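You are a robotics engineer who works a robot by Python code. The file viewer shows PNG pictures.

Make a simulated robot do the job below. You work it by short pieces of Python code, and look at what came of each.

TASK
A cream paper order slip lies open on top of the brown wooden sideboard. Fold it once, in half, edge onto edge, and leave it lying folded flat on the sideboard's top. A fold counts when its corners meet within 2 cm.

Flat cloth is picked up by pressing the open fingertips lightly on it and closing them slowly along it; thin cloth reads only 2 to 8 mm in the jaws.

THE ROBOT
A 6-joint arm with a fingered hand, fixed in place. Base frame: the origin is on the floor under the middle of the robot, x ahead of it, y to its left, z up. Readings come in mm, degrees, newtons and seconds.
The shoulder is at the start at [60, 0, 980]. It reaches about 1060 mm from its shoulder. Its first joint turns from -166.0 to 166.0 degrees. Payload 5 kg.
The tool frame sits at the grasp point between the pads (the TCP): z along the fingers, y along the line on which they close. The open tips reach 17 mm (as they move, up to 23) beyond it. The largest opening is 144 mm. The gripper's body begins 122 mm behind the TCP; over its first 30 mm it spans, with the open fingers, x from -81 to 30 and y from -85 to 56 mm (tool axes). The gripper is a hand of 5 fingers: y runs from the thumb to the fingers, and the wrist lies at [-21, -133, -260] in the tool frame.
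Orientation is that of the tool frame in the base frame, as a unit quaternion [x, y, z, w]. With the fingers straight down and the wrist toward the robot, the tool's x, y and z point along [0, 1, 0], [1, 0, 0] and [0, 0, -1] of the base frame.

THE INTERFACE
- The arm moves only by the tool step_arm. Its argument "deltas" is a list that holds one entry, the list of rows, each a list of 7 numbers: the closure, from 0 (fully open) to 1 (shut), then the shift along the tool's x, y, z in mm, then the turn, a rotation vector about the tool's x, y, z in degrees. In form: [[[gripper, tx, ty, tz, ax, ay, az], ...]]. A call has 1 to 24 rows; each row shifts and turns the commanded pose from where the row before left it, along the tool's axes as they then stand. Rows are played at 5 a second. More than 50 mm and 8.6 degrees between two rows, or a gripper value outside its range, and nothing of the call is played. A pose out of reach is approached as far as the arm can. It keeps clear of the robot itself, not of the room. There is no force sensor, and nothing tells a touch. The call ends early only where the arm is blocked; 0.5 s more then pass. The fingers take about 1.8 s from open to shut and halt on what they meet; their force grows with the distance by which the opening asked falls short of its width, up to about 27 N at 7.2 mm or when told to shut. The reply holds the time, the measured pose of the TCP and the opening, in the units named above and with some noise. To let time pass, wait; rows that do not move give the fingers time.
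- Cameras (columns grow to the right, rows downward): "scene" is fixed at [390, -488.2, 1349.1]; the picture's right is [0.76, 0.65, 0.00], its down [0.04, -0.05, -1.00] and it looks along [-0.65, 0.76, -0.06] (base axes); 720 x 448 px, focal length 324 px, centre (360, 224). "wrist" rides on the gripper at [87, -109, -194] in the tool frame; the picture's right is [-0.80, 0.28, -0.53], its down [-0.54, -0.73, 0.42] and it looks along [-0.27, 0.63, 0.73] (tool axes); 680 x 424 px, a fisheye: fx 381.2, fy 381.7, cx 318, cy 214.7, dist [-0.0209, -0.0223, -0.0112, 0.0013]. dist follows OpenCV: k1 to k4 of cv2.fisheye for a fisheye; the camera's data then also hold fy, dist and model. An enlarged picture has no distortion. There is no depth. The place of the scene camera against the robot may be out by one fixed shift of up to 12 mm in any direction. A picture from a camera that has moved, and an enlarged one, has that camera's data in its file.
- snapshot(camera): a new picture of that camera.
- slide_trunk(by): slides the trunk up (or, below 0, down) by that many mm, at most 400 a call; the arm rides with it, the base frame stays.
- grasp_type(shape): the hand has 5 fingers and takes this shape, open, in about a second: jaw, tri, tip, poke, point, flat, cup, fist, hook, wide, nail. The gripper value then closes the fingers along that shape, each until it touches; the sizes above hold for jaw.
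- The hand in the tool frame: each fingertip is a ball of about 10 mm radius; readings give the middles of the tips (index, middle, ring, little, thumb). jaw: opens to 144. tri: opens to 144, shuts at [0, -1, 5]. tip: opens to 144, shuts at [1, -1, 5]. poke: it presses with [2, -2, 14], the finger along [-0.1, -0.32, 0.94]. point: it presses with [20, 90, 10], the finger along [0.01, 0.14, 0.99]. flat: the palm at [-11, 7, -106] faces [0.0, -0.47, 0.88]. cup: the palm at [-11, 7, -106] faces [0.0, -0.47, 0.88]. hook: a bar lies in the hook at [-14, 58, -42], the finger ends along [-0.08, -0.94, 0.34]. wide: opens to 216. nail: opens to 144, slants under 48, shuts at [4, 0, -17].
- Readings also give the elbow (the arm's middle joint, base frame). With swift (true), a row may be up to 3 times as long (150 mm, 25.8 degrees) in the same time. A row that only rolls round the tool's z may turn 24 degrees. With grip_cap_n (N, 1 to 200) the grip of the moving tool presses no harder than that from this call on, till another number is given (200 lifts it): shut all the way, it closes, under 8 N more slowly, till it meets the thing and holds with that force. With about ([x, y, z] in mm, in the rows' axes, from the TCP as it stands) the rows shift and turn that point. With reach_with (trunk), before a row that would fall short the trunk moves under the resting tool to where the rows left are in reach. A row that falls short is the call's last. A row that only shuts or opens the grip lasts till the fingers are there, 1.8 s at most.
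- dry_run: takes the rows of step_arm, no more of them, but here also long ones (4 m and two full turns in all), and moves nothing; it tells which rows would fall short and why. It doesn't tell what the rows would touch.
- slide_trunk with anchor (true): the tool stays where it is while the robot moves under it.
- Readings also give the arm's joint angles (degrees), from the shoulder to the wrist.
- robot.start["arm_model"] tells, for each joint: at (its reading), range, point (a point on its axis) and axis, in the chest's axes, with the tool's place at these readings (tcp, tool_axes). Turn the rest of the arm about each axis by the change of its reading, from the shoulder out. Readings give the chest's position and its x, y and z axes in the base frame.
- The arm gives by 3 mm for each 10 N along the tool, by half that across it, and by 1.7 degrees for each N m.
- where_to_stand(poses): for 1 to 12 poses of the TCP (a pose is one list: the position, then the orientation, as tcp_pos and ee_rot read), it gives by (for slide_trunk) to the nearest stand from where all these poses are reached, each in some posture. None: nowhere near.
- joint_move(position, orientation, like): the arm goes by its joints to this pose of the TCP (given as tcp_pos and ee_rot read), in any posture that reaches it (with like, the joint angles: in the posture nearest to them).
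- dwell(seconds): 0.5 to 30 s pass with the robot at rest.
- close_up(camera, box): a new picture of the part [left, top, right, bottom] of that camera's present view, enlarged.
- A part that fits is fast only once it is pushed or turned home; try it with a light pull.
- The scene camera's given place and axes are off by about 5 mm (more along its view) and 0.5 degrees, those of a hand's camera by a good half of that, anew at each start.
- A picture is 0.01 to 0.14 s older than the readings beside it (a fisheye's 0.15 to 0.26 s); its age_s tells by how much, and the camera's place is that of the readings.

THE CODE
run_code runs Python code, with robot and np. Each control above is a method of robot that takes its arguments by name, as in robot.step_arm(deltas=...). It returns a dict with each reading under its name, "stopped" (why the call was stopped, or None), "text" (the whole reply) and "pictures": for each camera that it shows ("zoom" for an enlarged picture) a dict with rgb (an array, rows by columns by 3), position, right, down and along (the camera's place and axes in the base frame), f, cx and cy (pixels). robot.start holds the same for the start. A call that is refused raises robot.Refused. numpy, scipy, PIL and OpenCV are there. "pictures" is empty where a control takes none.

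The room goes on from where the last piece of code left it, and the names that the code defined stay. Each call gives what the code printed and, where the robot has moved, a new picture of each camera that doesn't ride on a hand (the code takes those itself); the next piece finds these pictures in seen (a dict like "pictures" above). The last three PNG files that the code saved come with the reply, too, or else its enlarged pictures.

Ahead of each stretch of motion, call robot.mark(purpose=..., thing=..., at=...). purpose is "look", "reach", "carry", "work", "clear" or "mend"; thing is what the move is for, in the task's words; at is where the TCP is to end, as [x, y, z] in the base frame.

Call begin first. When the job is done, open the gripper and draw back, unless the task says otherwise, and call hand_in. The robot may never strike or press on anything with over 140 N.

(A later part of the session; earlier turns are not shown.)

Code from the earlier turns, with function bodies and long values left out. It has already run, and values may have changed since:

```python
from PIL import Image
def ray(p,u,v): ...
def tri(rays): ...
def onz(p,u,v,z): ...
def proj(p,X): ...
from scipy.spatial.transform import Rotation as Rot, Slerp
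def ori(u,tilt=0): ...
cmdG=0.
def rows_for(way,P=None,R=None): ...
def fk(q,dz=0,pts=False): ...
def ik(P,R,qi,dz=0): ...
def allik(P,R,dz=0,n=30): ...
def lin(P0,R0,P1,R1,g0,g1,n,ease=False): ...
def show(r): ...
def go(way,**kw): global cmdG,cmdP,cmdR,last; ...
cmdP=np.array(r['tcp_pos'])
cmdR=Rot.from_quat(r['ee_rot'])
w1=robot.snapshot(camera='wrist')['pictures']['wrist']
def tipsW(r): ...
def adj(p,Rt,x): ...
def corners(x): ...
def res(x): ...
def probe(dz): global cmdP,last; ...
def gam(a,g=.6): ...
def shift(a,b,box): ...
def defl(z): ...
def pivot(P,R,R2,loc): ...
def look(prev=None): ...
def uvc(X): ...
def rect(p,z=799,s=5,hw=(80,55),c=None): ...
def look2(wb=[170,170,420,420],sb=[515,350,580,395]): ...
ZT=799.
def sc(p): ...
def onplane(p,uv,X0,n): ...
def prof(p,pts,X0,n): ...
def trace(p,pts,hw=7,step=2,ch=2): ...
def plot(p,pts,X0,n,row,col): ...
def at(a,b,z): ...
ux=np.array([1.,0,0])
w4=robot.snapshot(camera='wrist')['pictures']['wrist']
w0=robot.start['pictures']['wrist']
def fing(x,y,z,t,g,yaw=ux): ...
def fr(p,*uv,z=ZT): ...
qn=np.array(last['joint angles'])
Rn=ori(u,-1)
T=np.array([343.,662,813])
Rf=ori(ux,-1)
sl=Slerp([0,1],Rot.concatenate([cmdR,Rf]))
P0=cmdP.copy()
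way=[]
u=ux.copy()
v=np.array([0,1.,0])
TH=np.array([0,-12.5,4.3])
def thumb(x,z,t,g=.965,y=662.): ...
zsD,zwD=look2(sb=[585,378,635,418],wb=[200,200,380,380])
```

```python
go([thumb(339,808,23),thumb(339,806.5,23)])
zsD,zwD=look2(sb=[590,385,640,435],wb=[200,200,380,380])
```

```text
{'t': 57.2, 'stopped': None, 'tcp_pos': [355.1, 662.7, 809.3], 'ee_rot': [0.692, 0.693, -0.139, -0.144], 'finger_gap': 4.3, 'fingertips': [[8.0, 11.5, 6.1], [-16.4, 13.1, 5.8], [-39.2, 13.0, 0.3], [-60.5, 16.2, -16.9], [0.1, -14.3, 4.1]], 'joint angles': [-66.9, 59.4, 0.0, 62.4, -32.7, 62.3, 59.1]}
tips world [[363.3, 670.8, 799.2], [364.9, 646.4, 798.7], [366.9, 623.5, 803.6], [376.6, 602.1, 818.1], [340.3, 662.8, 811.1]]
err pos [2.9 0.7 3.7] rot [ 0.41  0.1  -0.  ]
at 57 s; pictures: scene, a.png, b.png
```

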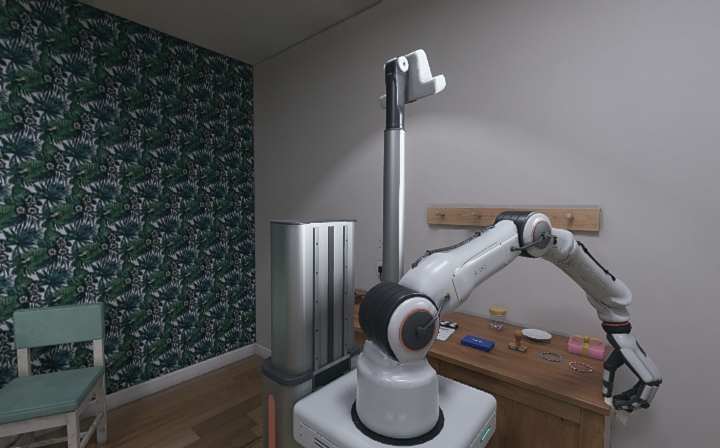

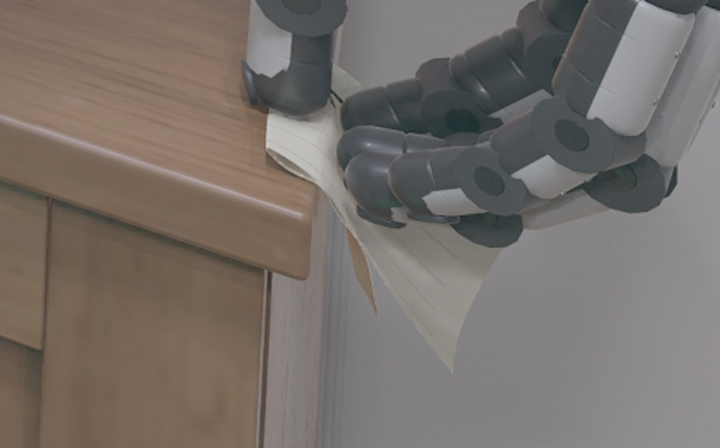

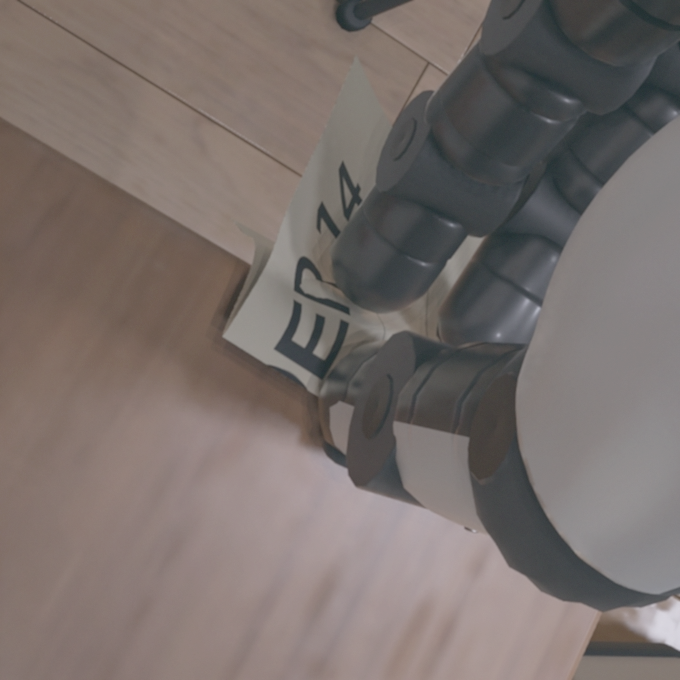

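```python
zsE=robot.close_up(camera='scene',box=[598,394,630,429])['pictures']['zoom'];Image.fromarray(gam(zsE['rgb'],.7)).save('a.png')
print(fr(zsD,266,152,z=802))
prof(sc(zsD),[(266,150),(290,161),(310,172),(330,195),(350,228),(375,264),(400,300),(453,372)],np.array([335,619.,800]),v)
X,e=tri([ray(zwD,356,58),ray(sc(zsD),499,252)]);print('TR?',X.round(1),e)
```

```text
[334.3, 623.6]
   (266, 150) [-13.5 -38. ] 5.9 s 0
   (290, 161) [ -7.6 -38. ] 4.8 s 6.0
   (310, 172) [ -2.6 -38. ] 3.4 s 11.2
   (330, 195) [  2.4 -38. ] -1.8 s 18.4
   (350, 228) [  7.5 -38. ] -10.1 s 28.2
   (375, 264) [ 13.8 -38. ] -18.8 s 38.9
   (400, 300) [ 20.1 -38. ] -27.3 s 49.5
   (453, 372) [ 33.1 -38. ] -44.0 s 70.6
TR? [394.8 687.7 762.8] [np.float64(4.132392106153785), np.float64(4.13239210615373)]
at 57 s; pictures: a.png
```

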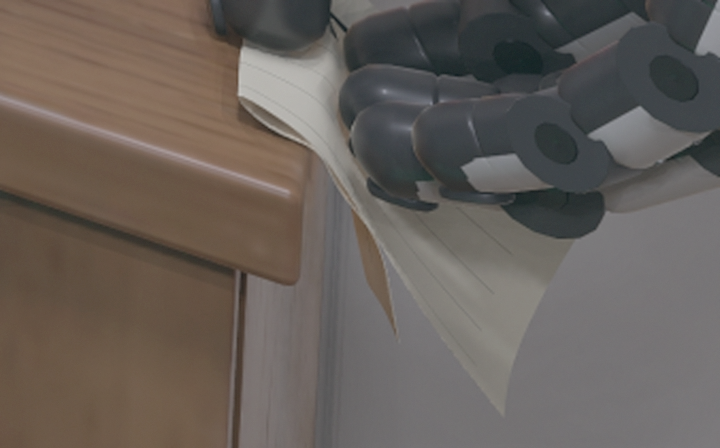

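```python
go([thumb(339.3,806.5,26),thumb(339.6,806.5,29),thumb(340,806.5,32)])
zsD,zwD=look2(sb=[590,385,640,435],wb=[200,200,380,380])
```

```text
{'t': 58.2, 'stopped': None, 'tcp_pos': [354.7, 662.2, 807.2], 'ee_rot': [0.679, 0.68, -0.194, -0.198], 'finger_gap': 5.7, 'fingertips': [[7.7, 12.8, 5.8], [-16.4, 12.7, 5.1], [-39.2, 13.0, 0.3], [-60.5, 16.2, -16.9], [0.1, -14.3, 4.1]], 'joint angles': [-63.3, 63.5, 0.0, 55.1, -23.8, 69.1, 46.8]}
tips world [[362.4, 670.0, 795.5], [362.7, 645.9, 796.0], [365.5, 623.0, 799.8], [377.4, 601.7, 812.5], [340.4, 662.3, 811.3]]
err pos [1.8 0.2 3.7] rot [ 0.33  0.18 -0.01]
at 58 s; pictures: scene, a.png, b.png
```

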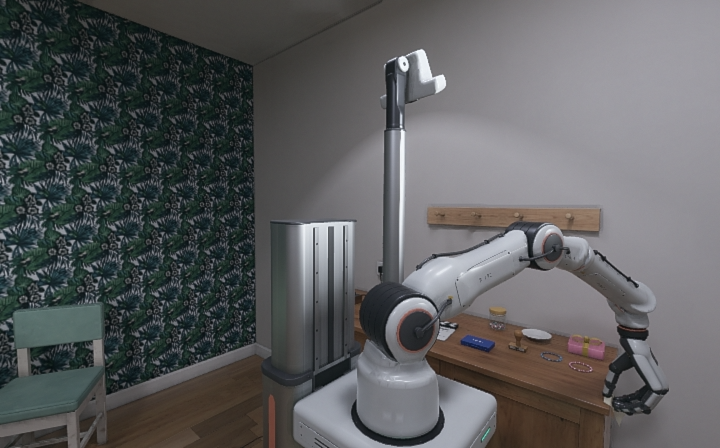

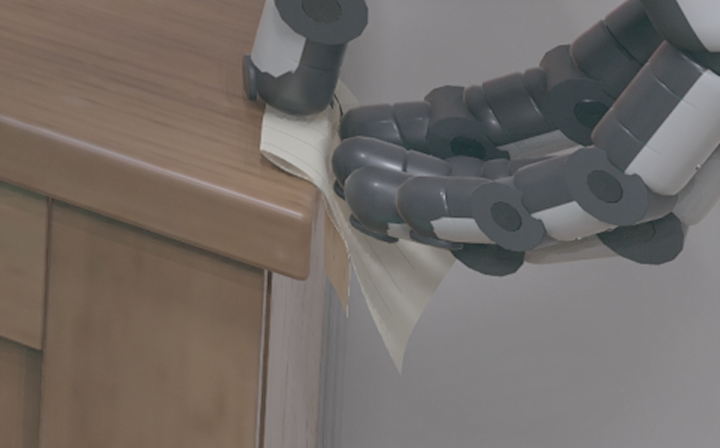

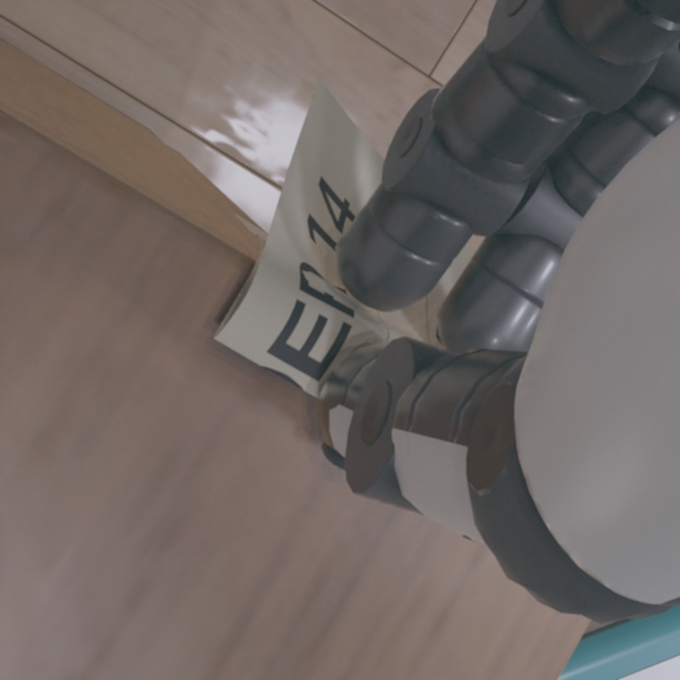

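```python
def thumb2(x,z,t,g,y=662.): R=ori(ux,t);return (np.array([x,y,z])-R.apply([0,-(82.3-72.3*g),4.3]),R,g)
pts=[(339.5,806.5,30,.92),(337.5,806.5,27,.87),(334,806.7,23,.82),(329.5,807,19,.77),(324,807.5,15,.72),(318,808,12,.67),(311,808.3,9,.62),(304,808.6,7,.58),(298,808.8,6,.55),(295,808.8,6,.52)]
way=[thumb2(*p) for p in pts]
for (P,R,g) in way: print((P+R.apply([0,82-71.5*g,6])).round(0),end='')
robot.mark(purpose='carry',thing='cream paper order slip',at=[float(a) for a in way[-1][0]])
go(way)
zsD,zwD=look2(sb=[570,372,635,415],wb=[170,170,420,420])
```

```text
[366. 662. 789.][372. 662. 787.][376. 662. 787.][380. 662. 788.][382. 662. 790.][384. 662. 792.][385. 662. 795.][384. 662. 797.][383. 662. 798.][384. 662. 798.]{'t': 60.8, 'stopped': None, 'tcp_pos': [339.5, 662.6, 809.9], 'ee_rot': [0.706, 0.705, -0.039, -0.041], 'finger_gap': 72.1, 'fingertips': [[9.5, 44.0, 5.9], [-15.9, 44.9, 4.9], [-39.7, 45.2, 0.8], [-59.4, 48.0, -17.2], [-0.9, -50.2, 3.8]], 'joint angles': [-74.5, 55.5, 0.0, 72.5, -55.1, 58.6, 84.3]}
tips world [[382.6, 672.1, 799.1], [383.5, 646.7, 799.9], [384.3, 622.8, 803.9], [389.0, 603.1, 821.4], [289.2, 661.8, 811.8]]
err pos [-0.4  0.6  1.5] rot [ 0.16  0.49 -0.09]
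at 61 s; pictures: scene, a.png, b.png
```

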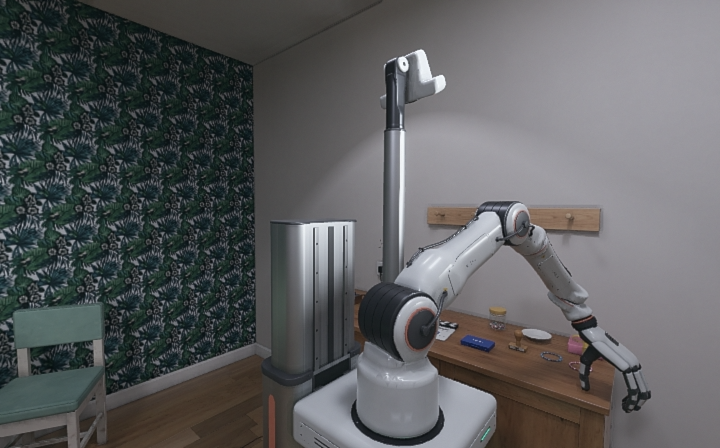

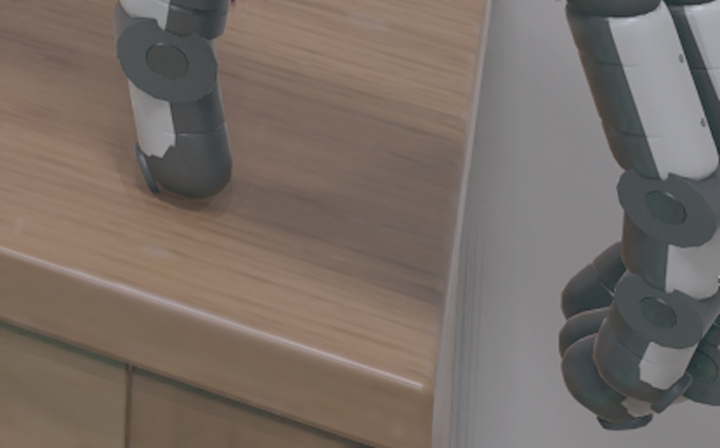

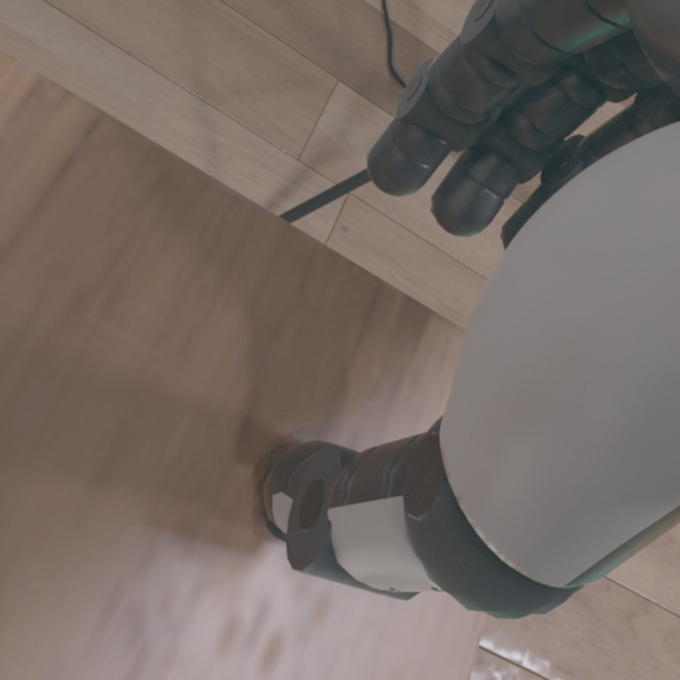

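```python
w5=robot.snapshot(camera='wrist')['pictures']['wrist'];Image.fromarray(gam(w5['rgb'],.8)).save('a.png')
print({a:b for a,b in w5.items() if a!='rgb'})
zz=robot.close_up(camera='scene',box=[560,348,720,448])['pictures']['zoom'];Image.fromarray(gam(zz['rgb'],.7)).save('b.png')
print(last['text'])
```

```text
{'position': array([ 253. ,  745.8, 1016. ]), 'right': array([ 0.3431, -0.7968,  0.4975]), 'down': array([-0.7684, -0.5427, -0.3393]), 'along': array([ 0.5403, -0.2659, -0.7983]), 'f': 381.2, 'cx': 318.0, 'cy': 214.7, 'fy': 381.7, 'dist': array([-0.0209, -0.0223, -0.0112,  0.0013]), 'model': 'fisheye', 'age_s': 0.206}
t: 60.8
tcp_pos: [339.5, 662.6, 809.9]
ee_rot: [0.706, 0.705, -0.039, -0.041]
finger_gap: 72.1
shape: jaw
fingertips: [[9.5, 44.0, 5.9], [-15.9, 44.9, 4.9], [-39.7, 45.2, 0.8], [-59.4, 48.0, -17.2], [-0.9, -50.2, 3.8]]
joint angles: [-74.5, 55.5, 0.0, 72.5, -55.1, 58.6, 84.3]
elbow: [145.4, 302.6, 1308.8]
joints allow a turn about the tool's z of: [40.0, -50.0]
trunk travel left (down, up): [-549.0, 41.0]
chest position: [0.6, 2.0, 1139.2]
chest axes: [[1.0, 0.0, -0.0002], [0.0, 1.0, -0.0023], [0.0002, 0.0023, 1.0]]
at 61 s; pictures: a.png, b.png
```

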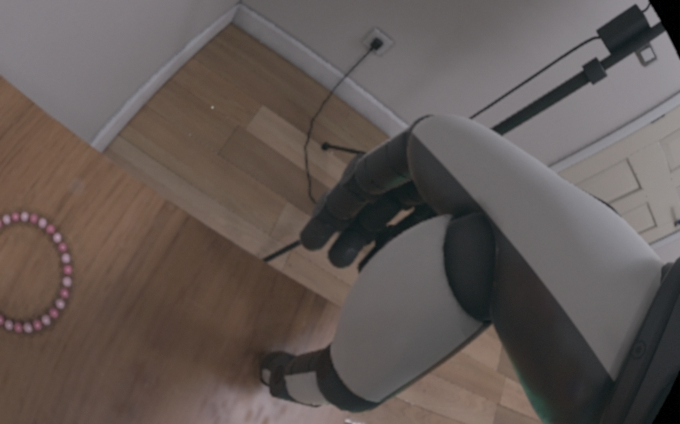

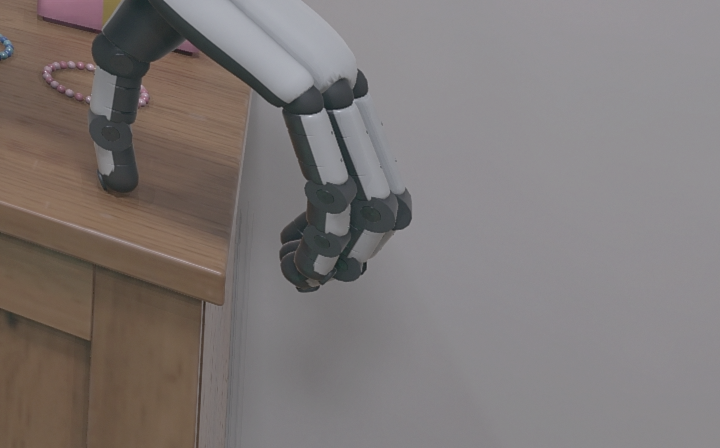

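```python
print('feet',onz(w1,201,99,10).round(0),onz(w1,310,189,10).round(0),onz(w5,325,146,10).round(0),onz(w4,211,96,10).round(0),onz(w4,321,188,10).round(0))
print('hub',tri([ray(w1,294,85),ray(w0,374,100)]))
hub=np.array([907,353,466.])
# third leg: plane through the leg in two pictures
def planeN(p,a,b): o,d1=ray(p,*a);_,d2=ray(p,*b);n=np.cross(d1,d2);return o,n/np.linalg.norm(n)
pl=[planeN(w1,(294,90),(228,161)),planeN(w5,(300,243),(264,259)),planeN(w0,(366,106),(282,156))]
for z_ in(10,150,300):
    A=np.array([n[:2] for o,n in pl]);b=np.array([n@o-n[2]*z_ for o,n in pl]);print(z_,np.linalg.lstsq(A,b,rcond=None)[:2])
print('wall',onz(w5,108,148,0).round(0),onz(w5,233,22,0).round(0),onz(w5,385,130,0).round(0))
qn=np.array(last['joint angles'])
for P,tl in(((470,600,880),15),((450,580,880),25),((480,560,860),20)):
    qq,e=ik(np.array(P,float),ori(ux,tl),qn,160);print(P,tl,qq.round(0),round(e,1),(np.array(P)+ori(ux,tl).apply([87,-109,-194])).round(0))
```

```text
feet [1204.  495.   10.] [875.  27.  10.] [1203.  494.   10.] [1198.  496.   10.] [876.  19.  10.]
hub (array([902.43296679, 355.34043511, 468.60983214]), [np.float64(2.067943575461432), np.float64(2.0679435754613413)])
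10 (array([645.17537242, 555.06122072]), array([163.42135495]))
150 (array([705.1938465 , 499.73772998]), array([157.97985137]))
300 (array([769.49935444, 440.46256133]), array([152.25190986]))
wall [ 718. 1081.    0.] [1494. 1085.    0.] [1506.  285.    0.]
(470, 600, 880) 15 [-59.  51.   0.  69. -40.  60.  57.] 0.0 [ 415.  687. 1096.]
(450, 580, 880) 25 [-56.  50.   0.  69. -30.  64.  45.] 0.0 [ 433.  667. 1102.]
(480, 560, 860) 20 [-55.  50.   0.  73. -34.  57.  51.] 0.0 [ 444.  647. 1080.]
at 61 s; pictures: none, as the robot has not moved
```

```python
T=np.array([480.,580,870])
robot.mark(purpose='mend',thing='cream paper order slip',at=[float(a) for a in T])
P1=cmdP+[4,0,18]
way=[(P1,cmdR,cmdG),(P1+[20,-8,22],ori(ux,8),.5)]+lin(P1+[20,-8,22],ori(ux,8),T,ori(ux,18),.5,.4,5)
go(way)
w6=robot.snapshot(camera='wrist')['pictures']['wrist'];Image.fromarray(gam(w6['rgb'],.8)).save('a.png')
```

```text
{'t': 63.3, 'stopped': None, 'tcp_pos': [479.6, 580.5, 870.6], 'ee_rot': [0.697, 0.7, -0.108, -0.113], 'finger_gap': 85.8, 'fingertips': [[8.9, 53.0, 6.5], [-17.2, 53.0, 4.3], [-38.7, 54.6, 0.9], [-60.9, 56.9, -16.7], [0.5, -54.0, 4.5]], 'joint angles': [-56.1, 49.9, 0.0, 71.1, -35.9, 57.9, 52.5]}
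tips world [[528.0, 589.7, 848.1], [528.7, 563.6, 850.0], [531.4, 542.1, 852.6], [539.1, 519.8, 868.5], [426.8, 580.7, 883.0]]
err pos [-0.4  0.5  0.6] rot [ 0.44 -0.02  0.18]
at 63 s; pictures: scene, a.png
```

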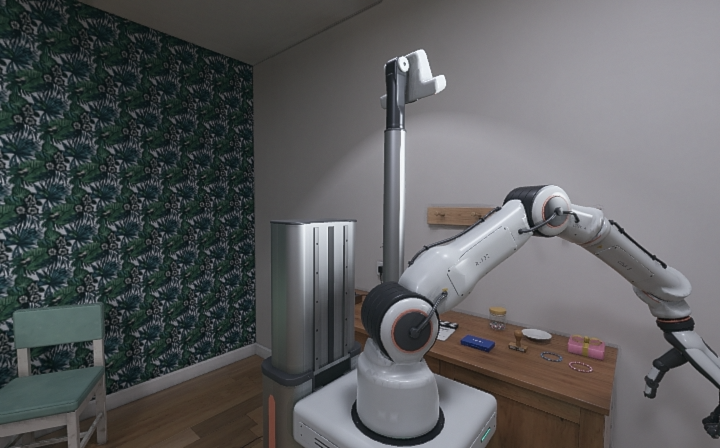

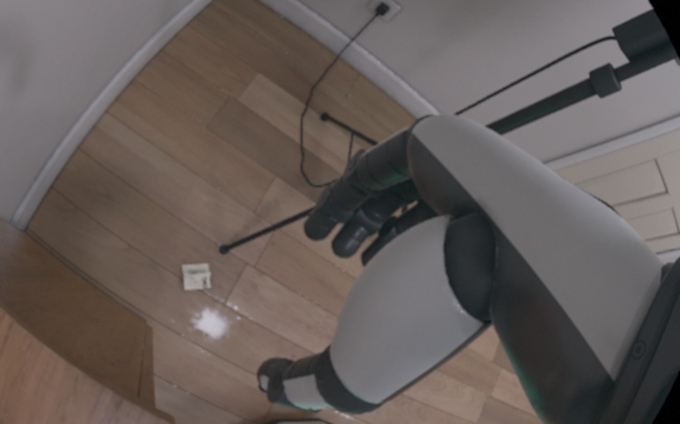

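```python
zf=robot.close_up(camera='wrist',box=[160,235,240,315])['pictures']['zoom'];Image.fromarray(gam(zf['rgb'],.8)).save('a.png')
zf2=robot.close_up(camera='wrist',box=[100,200,324,424])['pictures']['zoom'];Image.fromarray(gam(zf2['rgb'],.7)).save('b.png')
print('slip',onz(w6,196,277,3).round(0),'foot',onz(w6,224,249,10).round(0),'sideboard leg',onz(w6,152,325,0).round(0))
print('leg',tri([ray(w6,310,212),ray(w5,264,259)]))
```

```text
slip [521. 576.   3.] foot [632. 548.  10.] sideboard leg [337. 617.   0.]
leg (array([1048.26173738,  287.407165  , -604.48337212]), [np.float64(99.25023041046957), np.float64(99.25023041046937)])
at 63 s; pictures: a.png, b.png
```

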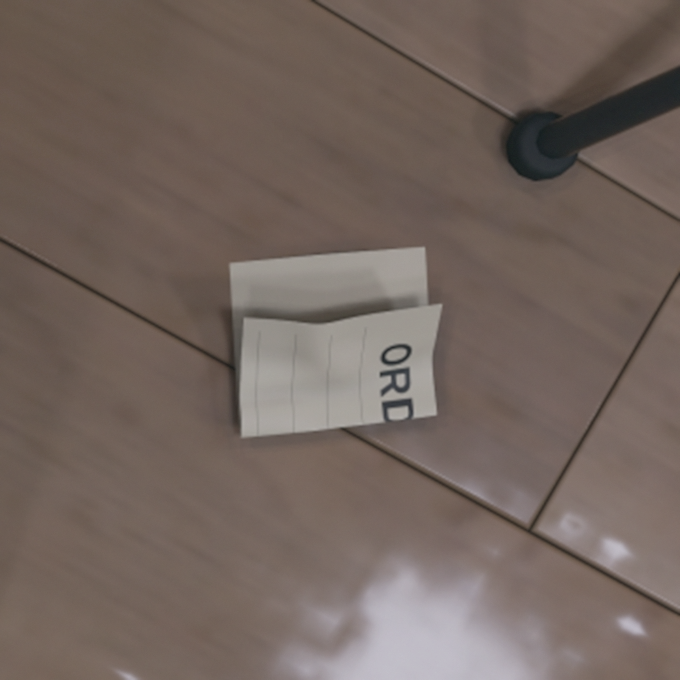

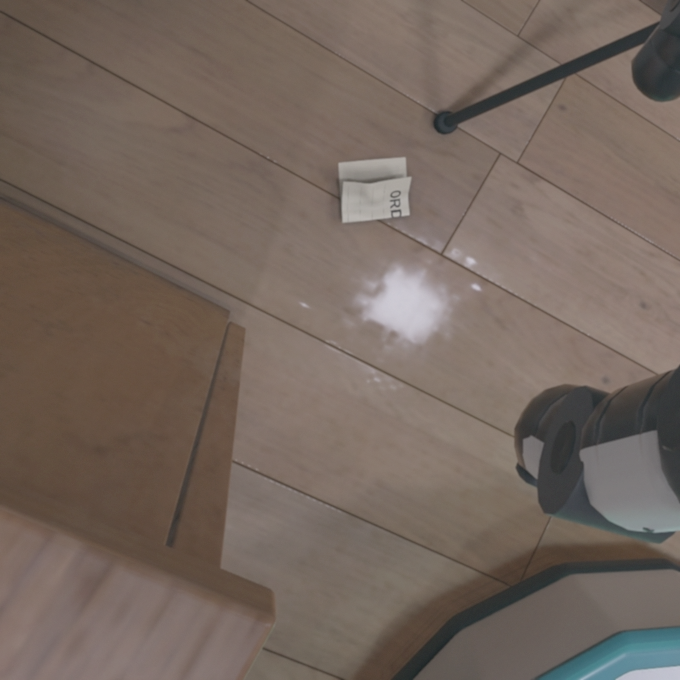

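```python
F={k:onz(zf,*q,2) for k,q in dict(L1=(229,263),L2=(425,246.5),C1=(241,437.5),C2=(437,414.5)).items()}
print({k:x.round(0).tolist() for k,x in F.items()})
print(np.linalg.norm(F['L1']-F['C1']),np.linalg.norm(F['L2']-F['C2']),np.linalg.norm(F['L1']-F['L2']),np.linalg.norm(F['C1']-F['C2']))
uf=F['L1']+F['L2']-F['C1']-F['C2'];uf/=np.linalg.norm(uf);vf=np.array([-uf[1],uf[0],0]);cm=(F['C1']+F['C2'])/2;print(np.degrees(np.arctan2(uf[1],uf[0])),cm)
for q in((244,317),(320,324),(442,303)):
    print([(z_,round((onz(zf,*q,z_)-cm)@uf,1),round((onz(zf,*q,z_)-cm)@vf,1)) for z_ in(5,20,35)])
print('foot',onz(zf,542,147,8).round(0),'sideboard',onz(zf2,244,329,0).round(0),onz(zf2,229,312,0).round(0),'base',[onz(zf2,*q,250).round(0) for q in((394,678),(462,607),(560,565),(678,560))])
for dz in(-389,-300):
  for tl in(0,-15,15):
    sol=allik(cm+35*uf+[0,0,20],ori(uf,tl),dz,n=12);print(dz,tl,[s.round(0).tolist() for s in sol])
print(robot.where_to_stand(poses=[[float(a) for a in list(cm+35*uf+[0,0,20])+list(ori(uf).as_quat())]])['text'])
```

```text
{'L1': [528.0, 625.0, 2.0], 'L2': [572.0, 563.0, 2.0], 'C1': [473.0, 584.0, 2.0], 'C2': [517.0, 523.0, 2.0]}
68.79912303597588 68.37324569238707 75.86992355645278 75.30311498346451
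36.25696550606719 [494.8882064  553.45309997   2.        ]
[(5, np.float64(47.2), np.float64(33.9)), (20, np.float64(46.8), np.float64(35.1)), (35, np.float64(46.4), np.float64(36.4))]
[(5, np.float64(41.2), np.float64(5.5)), (20, np.float64(40.8), np.float64(7.1)), (35, np.float64(40.5), np.float64(8.7))]
[(5, np.float64(44.2), np.float64(-42.5)), (20, np.float64(43.8), np.float64(-40.2)), (35, np.float64(43.4), np.float64(-37.9))]
foot [631. 545.   8.] sideboard [330. 611.   0.] [338. 634.   0.] base [array([170., 365., 250.]), array([235., 338., 250.]), array([295., 270., 250.]), array([341., 159., 250.])]
-389 0 [[-52.0, 80.0, 0.0, 68.0, -118.0, 12.0, 125.0], [-52.0, 80.0, 0.0, 68.0, 68.0, -12.0, -49.0]]
-389 -15 [[-54.0, 81.0, 0.0, 77.0, -162.0, 37.0, 158.0], [-54.0, 81.0, 0.0, 77.0, 37.0, -37.0, -3.0]]
-389 15 [[-51.0, 87.0, 0.0, 49.0, -20.0, 28.0, 19.0]]
-300 0 [[-52.0, 96.0, 0.0, 52.0, -111.0, 12.0, 119.0], [-52.0, 96.0, 0.0, 52.0, 74.0, -12.0, -55.0]]
-300 -15 [[-54.0, 96.0, 0.0, 61.0, -161.0, 36.0, 157.0], [-54.0, 96.0, 0.0, 61.0, 38.0, -36.0, -4.0]]
-300 15 [[-51.0, 112.0, 0.0, 14.0, -20.0, 39.0, 11.0]]
by: -500.0
at 63 s; pictures: scene
```

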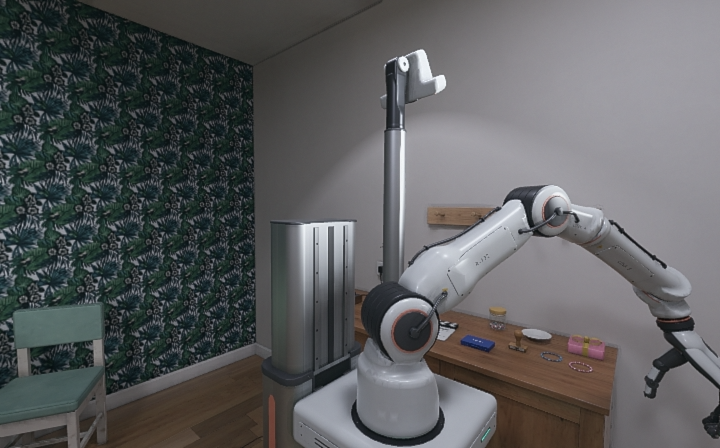

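```python
def yv(d): return np.array([np.cos(np.radians(d)),np.sin(np.radians(d)),0])
def clear(q,dz):
    P,R,pts=fk(q,dz,True);pts=[pts[1],pts[2],pts[3],pts[4],pts[5],P+R.apply([-21,-133,-260]),P+R.apply([-20,-15,-130]),P]
    def dbox(x): return np.linalg.norm([max(x[0]-350,0),max(597-x[1],0),max(x[2]-800,0)])
    segs=[min(dbox(a+(b-a)*s) for s in np.linspace(0,1,12)) for a,b in zip(pts[:-1],pts[1:])]
    return np.round(segs).tolist(),round(dbox(P+R.apply([87,-109,-194])))
qn=np.array(last['joint angles']);q=qn
for P,yw,tl,dz in(((505,560,860),15,16,160),((525,540,830),30,14,160),((525,540,430),30,14,-240),((525,540,281),30,14,-389),((520,545,180),33,10,-389),((512,555,100),36,5,-389),((505,560,20),36,5,-389),((505,560,20),36,0,-389),((505,560,20),30,0,-389),((505,560,20),36,-8,-389)):
    q,e=ik(np.array(P,float),ori(yv(yw),tl),q,dz);print(P,yw,tl,q.round(0),round(e,1),clear(q,dz))
```

```text
(505, 560, 860) 15 16 [-53.  49.   0.  74. -32.  48.  38.] 0.0 ([646.0, 563.0, 370.0, 317.0, 317.0, 267.0, 170.0], 289)
(525, 540, 830) 30 14 [-49.  50.   0.  78. -24.  36.  22.] 0.0 ([649.0, 559.0, 357.0, 308.0, 308.0, 264.0, 186.0], 258)
(525, 540, 430) 30 14 [-49.  50.   0.  78. -24.  36.  22.] 0.0 ([397.0, 289.0, 168.0, 168.0, 168.0, 168.0, 184.0], 81)
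(525, 540, 281) 30 14 [-49.  50.   0.  78. -24.  36.  22.] 0.0 ([372.0, 275.0, 168.0, 168.0, 168.0, 168.0, 184.0], 81)
(520, 545, 180) 33 10 [-50.  59.   0.  80. -32.  20.  36.] 0.0 ([348.0, 259.0, 160.0, 160.0, 160.0, 160.0, 178.0], 64)
(512, 555, 100) 36 5 [-52.  68.   0.  79. -73.  10.  81.] 0.0 ([329.0, 246.0, 150.0, 150.0, 150.0, 150.0, 167.0], 45)
(505, 560, 20) 36 5 [-52.  79.   0.  69. -88.  10.  97.] 0.0 ([315.0, 235.0, 142.0, 142.0, 142.0, 142.0, 159.0], 36)
(505, 560, 20) 36 0 [ -53.   78.    0.   74. -131.   15.  138.] 0.0 ([313.0, 237.0, 145.0, 142.0, 142.0, 142.0, 159.0], 34)
(505, 560, 20) 30 0 [ -54.   78.    0.   73. -117.   18.  129.] 0.0 ([308.0, 230.0, 132.0, 131.0, 131.0, 130.0, 159.0], 24)
(505, 560, 20) 36 -8 [ -54.   78.    0.   79. -155.   28.  156.] 0.0 ([309.0, 239.0, 156.0, 143.0, 143.0, 142.0, 157.0], 46)
at 63 s; pictures: none, as the robot has not moved
```

```python
robot.mark(purpose='mend',thing='cream paper order slip',at=[525,540,281])
go(lin(cmdP,cmdR,np.array([525.,540,830]),ori(yv(30),14),cmdG,.6,6,True))
def sync(r):
    global cmdP,cmdR,last
    last=r;print(r['stopped'],r['tcp_pos'],r['joint angles'],r['trunk travel left (down, up)'])
r=robot.slide_trunk(by=-400);cmdP=cmdP+[0,0,-400];sync(r)
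w7=robot.snapshot(camera='wrist')['pictures']['wrist'];Image.fromarray(gam(w7['rgb'],.8)).save('a.png')
c=proj(w7,cm+30*uf);print(c)
zf3=robot.close_up(camera='wrist',box=[c[0]-45,c[1]-45,c[0]+45,c[1]+45])['pictures']['zoom'];Image.fromarray(gam(zf3['rgb'],.8)).save('b.png')
```

```text
{'t': 64.9, 'stopped': None, 'tcp_pos': [525.6, 541.2, 830.0], 'ee_rot': [0.495, 0.86, -0.105, -0.061], 'finger_gap': 56.0, 'fingertips': [[8.9, 37.2, 5.9], [-16.1, 39.3, 5.3], [-39.0, 39.0, -0.4], [-60.6, 42.6, -16.3], [0.3, -36.7, 4.6]], 'joint angles': [-49.4, 49.6, 0.0, 78.7, -23.7, 35.4, 21.4]}
tips world [[551.1, 566.3, 815.3], [565.6, 545.8, 815.4], [578.0, 526.5, 820.9], [595.2, 511.5, 835.5], [493.7, 523.0, 834.4]]
err pos [0.6 1.2 0. ] rot [ 0.07 -0.01  0.15]
None [525.1, 541.0, 430.6] [-49.4, 49.5, 0.0, 78.7, -23.8, 35.3, 21.7] [-149.0, 441.0]
[188.14401794 290.29778622]
at 70 s; pictures: scene, a.png, b.png
```

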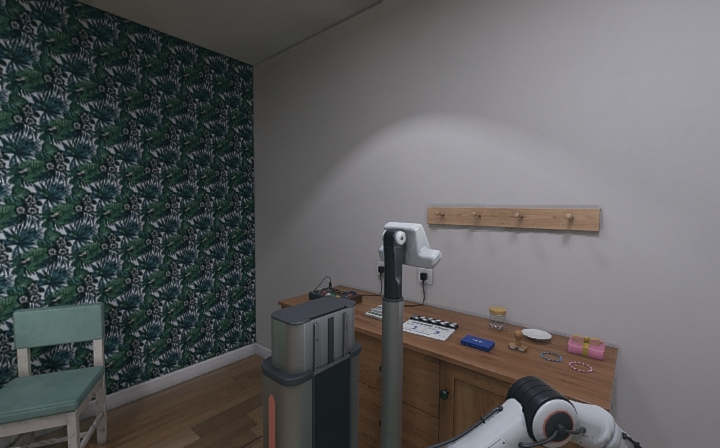

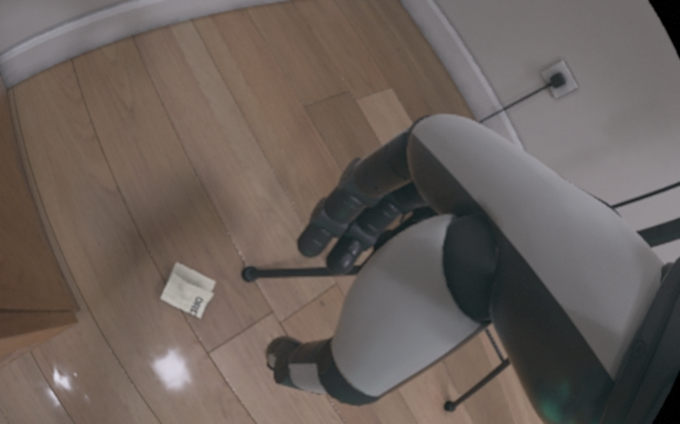

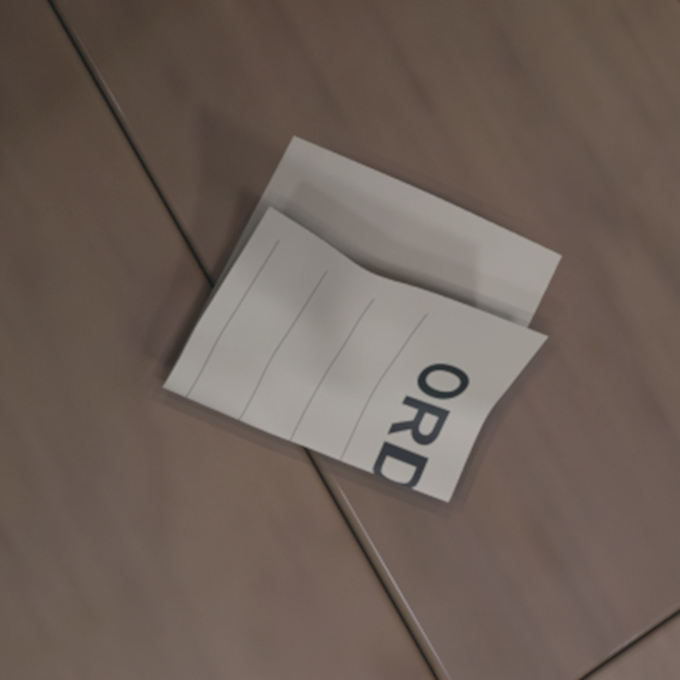

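```python
T=np.array([510.,552,120])
robot.mark(purpose='mend',thing='cream paper order slip',at=[float(a) for a in T])
r=robot.slide_trunk(by=-149);cmdP=cmdP+[0,0,-149];sync(r)
way=lin(cmdP,cmdR,T,ori(yv(34),10),cmdG,.7,8,True)
print(robot.dry_run(deltas=[rows_for(way)])['text'])
go(way)
w8=robot.snapshot(camera='wrist')['pictures']['wrist'];Image.fromarray(gam(w8['rgb'],.8)).save('a.png')
c=proj(w8,cm+30*uf+[0,0,10]);print(c)
zf4=robot.close_up(camera='wrist',box=[c[0]-75,c[1]-75,c[0]+75,c[1]+75])['pictures']['zoom'];Image.fromarray(gam(zf4['rgb'],.7)).save('b.png')
```

```text
None [526.1, 541.6, 281.4] [-49.4, 49.7, 0.0, 78.5, -23.8, 35.4, 21.7] [0.0, 590.0]
every row is in reach
fingertips at the last pose, as now bent (base frame): [[536.0, 581.0, 108.0], [551.0, 561.0, 108.0], [565.0, 543.0, 113.0], [581.0, 528.0, 129.0], [477.0, 531.0, 123.0]]
{'t': 75.2, 'stopped': None, 'tcp_pos': [511.2, 552.6, 118.6], 'ee_rot': [0.466, 0.881, -0.076, -0.043], 'finger_gap': 44.3, 'fingertips': [[8.7, 32.3, 6.1], [-15.4, 31.3, 4.6], [-38.9, 32.0, 0.5], [-60.9, 35.9, -17.0], [0.4, -33.1, 3.9]], 'joint angles': [-51.1, 66.2, 0.0, 75.7, -35.9, 16.1, 42.3]}
tips world [[531.7, 577.1, 107.0], [544.7, 556.8, 108.6], [559.0, 538.1, 112.4], [577.2, 523.7, 128.8], [483.5, 534.2, 120.5]]
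err pos [ 1.2  0.6 -1.4] rot [0.23 0.17 0.22]
[254.43640499 283.48793779]
at 75 s; pictures: scene, a.png, b.png
```

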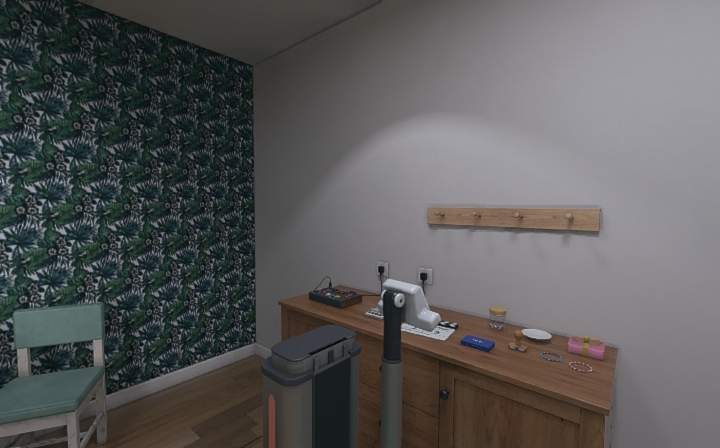

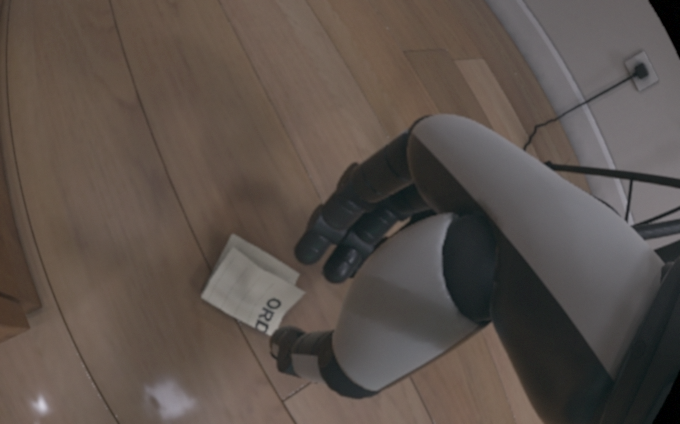

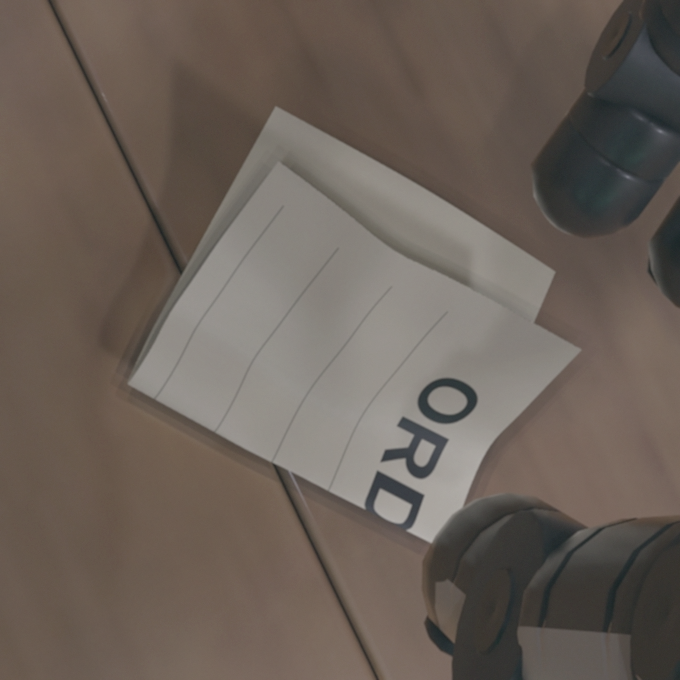

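```python
O={'L1':((229,263),(294,136),(275,106)),'L2':((425,246.5),(562.5,256),(555.5,272)),'C1':((241,437.5),(163,386),(128,384)),'C2':((437,414.5),(451,502.5),None),
'S1':((244,317),(268,206),(281,162)),'S2':((442,303),(548.5,336),(582,350)),'Sm':((320,324),(372,272),(396,254)),'K2':((433,357),(490,411),(496,441))}
def uvf(X): return np.array([(X-cm)@uf,(X-cm)@vf,X[2]]).round(1)
for k,o in O.items():
    X,e=tri([ray(p,*q) for p,q in zip((zf,zf3,zf4),o) if q]);print(k,uvf(X),np.round(e,1))
for k in('L1','L2'):print(k,uvf(onz(zf4,*O[k][2],0)))
print([uvf(onz(zf4,128,384,z_)) for z_ in(0,5,10,15)])
```

```text
L1 [ 68.3  35.7 -10.8] [2.  2.  1.6]
L2 [ 66.1 -40.6  -6.6] [2.6 1.8 1.8]
C1 [-1.3 36.1 -3.2] [1.9 1.7 1.8]
C2 [ -1.5 -46.9 -54. ] [0.9 0.9]
S1 [44.8 34.6 26.3] [2.2 2.2 2. ]
S2 [ 41.1 -40.2  28.3] [2.8 1.6 2. ]
Sm [38.6  6.4 31.1] [2.7 1.4 2.3]
K2 [ 20.7 -37.8   8.4] [2.3 1.4 1.6]
L1 [64.6 35.5  0. ]
L2 [ 63.3 -40.1   0. ]
[array([-1.9, 34.8,  0. ]), array([-2.7, 35.4,  5. ]), array([-3.6, 36.1, 10. ]), array([-4.5, 36.7, 15. ])]
at 75 s; pictures: none, as the robot has not moved
```

```python
robot.mark(purpose='mend',thing='cream paper order slip',at=[float(a) for a in cm+26*uf+[0,0,26]])
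r=robot.grasp_type(shape='tip');show(r);last=r;cmdG=0.
w9=robot.snapshot(camera='wrist')['pictures']['wrist'];Image.fromarray(gam(w9['rgb'],.7)).save('a.png')
```

```text
{'t': 76.1, 'stopped': None, 'tcp_pos': [511.1, 552.9, 119.0], 'ee_rot': [0.466, 0.881, -0.075, -0.043], 'finger_gap': 129.5, 'fingertips': [[0.9, 81.2, 3.6], [-13.0, -3.7, -62.4], [-36.6, -10.6, -75.1], [-52.0, -12.0, -81.0], [0.7, -82.0, 2.9]], 'joint angles': [-51.1, 66.1, 0.0, 75.7, -36.3, 16.1, 42.7]}
tips world [[576.2, 598.4, 101.5], [524.5, 545.8, 181.0], [534.0, 523.7, 194.6], [542.4, 510.7, 200.6], [443.5, 507.7, 130.3]]
err pos [ 1.1  0.9 -1. ] rot [0.33 0.11 0.22]
at 77 s; pictures: scene, a.png
```

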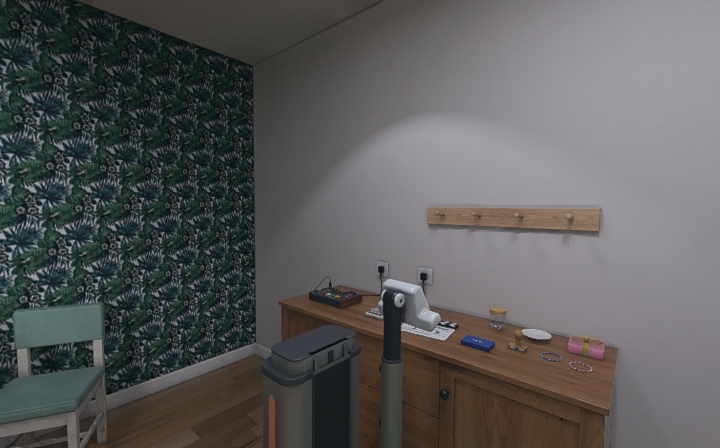

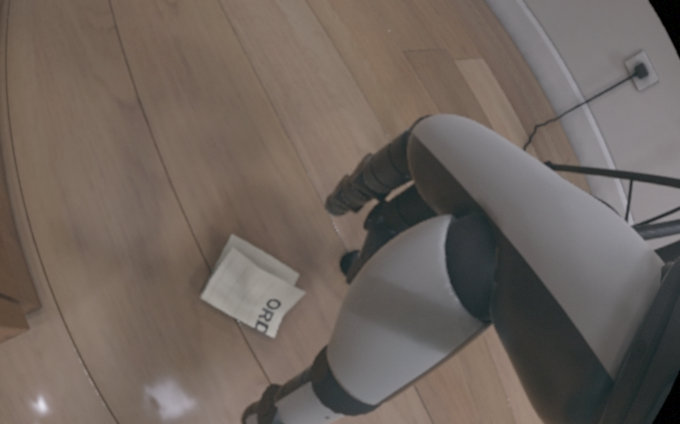

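```python
def atf(a,b,z): X=cm+a*uf+b*vf;X[2]=z;return X
Rn=ori(uf,8)
go(lin(cmdP,cmdR,atf(26,-3,62),Rn,0,.66,7,True))
w9=robot.snapshot(camera='wrist')['pictures']['wrist']
c=proj(w9,cm+30*uf+[0,0,15]);print(c)
zf5=robot.close_up(camera='wrist',box=[c[0]-95,c[1]-95,c[0]+95,c[1]+95])['pictures']['zoom'];Image.fromarray(gam(zf5['rgb'],.7)).save('b.png')
print([uvf(t).tolist() for t in tipsW(last)[[0,4]]])
```

```text
{'t': 80.7, 'stopped': None, 'tcp_pos': [517.6, 568.4, 62.4], 'ee_rot': [0.451, 0.889, -0.062, -0.035], 'finger_gap': 52.2, 'fingertips': [[0.3, 36.0, 6.3], [-13.3, -4.4, -67.2], [-34.1, -10.2, -79.4], [-52.3, -12.0, -88.2], [-0.3, -38.1, 4.3]], 'joint angles': [-51.4, 75.3, 0.0, 67.7, -41.9, 12.9, 48.5]}
tips world [[545.4, 589.2, 51.1], [529.9, 560.4, 129.5], [539.0, 541.2, 142.2], [549.3, 526.1, 151.1], [486.8, 545.5, 63.6]]
err pos [-0.   2.   0.4] rot [ 0.2   0.34 -0.08]
[282.86107315 296.73930719]
[[61.9, -1.1, 51.1], [-11.2, -1.6, 63.6]]
at 81 s; pictures: scene, b.png
```

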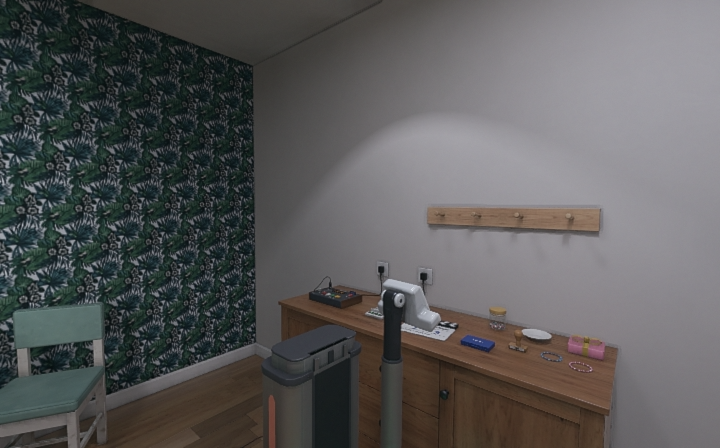

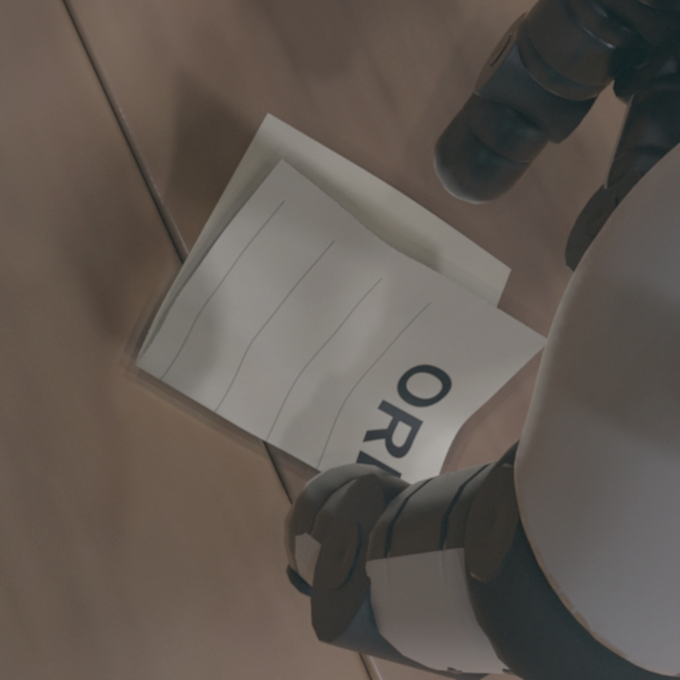

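```python
O5={'L1':(268,112),'L2':(511,270),'C1':(135,364),'S1':(282,159),'S2':(547,340),'Sm':(384,240),'K2':(458,428)}
for k,q in O5.items():
    X,e=tri([ray(zf5,*q),ray(zf4,*O[k][2]),ray(zf3,*O[k][1])]);print(k,uvf(X),np.round(e,1))
for z_ in(-4,0,4):
    a_,b_=onz(zf5,*O5['L1'],z_),onz(zf5,*O5['L2'],z_);print(z_,uvf(a_),uvf(b_),np.linalg.norm(a_-b_))
for z_ in(25,30,35,40):print(z_,[uvf(onz(zf5,*O5[k],z_)).tolist() for k in('S1','Sm','S2')])
print([uvf(onz(zf5,*O5['C1'],z_)).tolist() for z_ in(0,5,10)])
```

```text
L1 [63.6 36.5  4.9] [0.7 0.9 0.3]
L2 [ 62.9 -38.6   3. ] [0.7 0.8 0.1]
C1 [-3.8 37.3 15.5] [0.8 1.  0.2]
S1 [40.7 35.5 40.3] [0.4 1.1 0.7]
S2 [ 38.8 -38.8  35. ] [0.9 1.  0.1]
Sm [36.1  7.6 40.9] [1.5 1.6 0. ]
K2 [ 19.1 -37.1  11.5] [0.7 1.  0.3]
-4 [68.3 35.2 -4. ] [ 66.6 -41.5  -4. ] 76.7123838857027
0 [66.5 35.9  0. ] [ 64.9 -39.7   0. ] 75.58384568951728
4 [64.7 36.6  4. ] [ 63.1 -37.9   4. ] 74.45530749333184
25 [[47.5, 32.5, 25.0], [43.6, 3.4, 25.0], [43.4, -43.3, 25.0]]
30 [[45.4, 33.6, 30.0], [41.6, 5.0, 30.0], [41.4, -40.7, 30.0]]
35 [[43.2, 34.6, 35.0], [39.6, 6.7, 35.0], [39.4, -38.1, 35.0]]
40 [[41.1, 35.6, 40.0], [37.6, 8.3, 40.0], [37.3, -35.5, 40.0]]
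[[0.0, 35.0, 0.0], [-1.0, 35.9, 5.0], [-2.0, 36.7, 10.0]]
at 81 s; pictures: none, as the robot has not moved
```

```python
way=[(atf(26.5,-3,z_),Rn,g) for z_,g in((54,.67),(45,.68),(37,.70),(31,.73),(28.5,.78),(27,.83),(26,.88),(26,.93),(26,1.),(26,1.))]
go(way,grip_cap_n=6)
zf6=robot.close_up(camera='wrist',box=[200,190,400,390])['pictures']['zoom'];Image.fromarray(gam(zf6['rgb'],.7)).save('b.png')
```

```text
{'t': 84.1, 'stopped': None, 'tcp_pos': [519.0, 568.8, 25.4], 'ee_rot': [0.451, 0.89, -0.061, -0.035], 'finger_gap': 0.0, 'fingertips': [[3.2, 8.5, 6.7], [-12.2, -4.9, -66.8], [-34.1, -10.2, -79.4], [-51.8, -12.8, -87.8], [-0.6, -11.7, 6.1]], 'joint angles': [-51.3, 80.6, 0.0, 62.8, -43.5, 12.4, 50.4]}
tips world [[523.1, 575.8, 17.6], [530.1, 561.2, 92.1], [540.3, 541.4, 105.2], [549.7, 526.3, 113.7], [509.3, 561.0, 21.0]]
err pos [ 1.   2.1 -0.6] rot [ 0.3   0.29 -0.03]
at 84 s; pictures: scene, b.png
```

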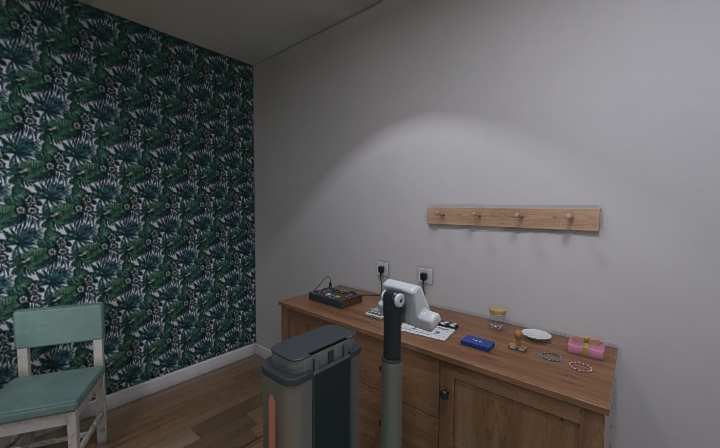

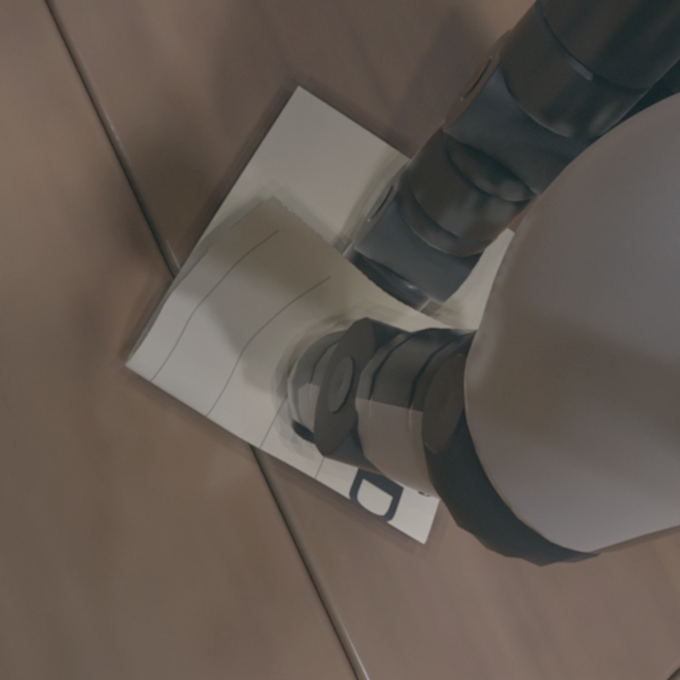

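```python
robot.mark(purpose='mend',thing='cream paper order slip',at=[525,545,150])
P=cmdP.copy();T=np.array([525.,545,150])
way=[(P+[0,0,h],cmdR,1.) for h in(4,11,21,35)]+lin(P+[0,0,35],cmdR,T,ori(yv(31),12),1,1,4)
go(way)
zf7=robot.close_up(camera='wrist',box=[200,190,400,390])['pictures']['zoom'];Image.fromarray(gam(zf7['rgb'],.7)).save('b.png')
```

```text
{'t': 86.2, 'stopped': None, 'tcp_pos': [525.1, 546.0, 149.3], 'ee_rot': [0.49, 0.865, -0.091, -0.053], 'finger_gap': 0.0, 'fingertips': [[2.0, 6.9, 5.7], [-11.8, -2.0, -82.7], [-35.7, -6.2, -93.4], [-51.7, -8.2, -99.9], [0.0, -11.5, 4.8]], 'joint angles': [-49.9, 63.6, 0.0, 74.7, -29.5, 22.3, 34.3]}
tips world [[528.8, 550.6, 142.3], [544.5, 543.6, 230.6], [555.2, 522.1, 241.8], [562.9, 508.1, 248.6], [514.6, 539.7, 147.0]]
err pos [ 0.1  1.  -0.7] rot [ 0.08  0.15 -0.08]
at 86 s; pictures: scene, b.png
```

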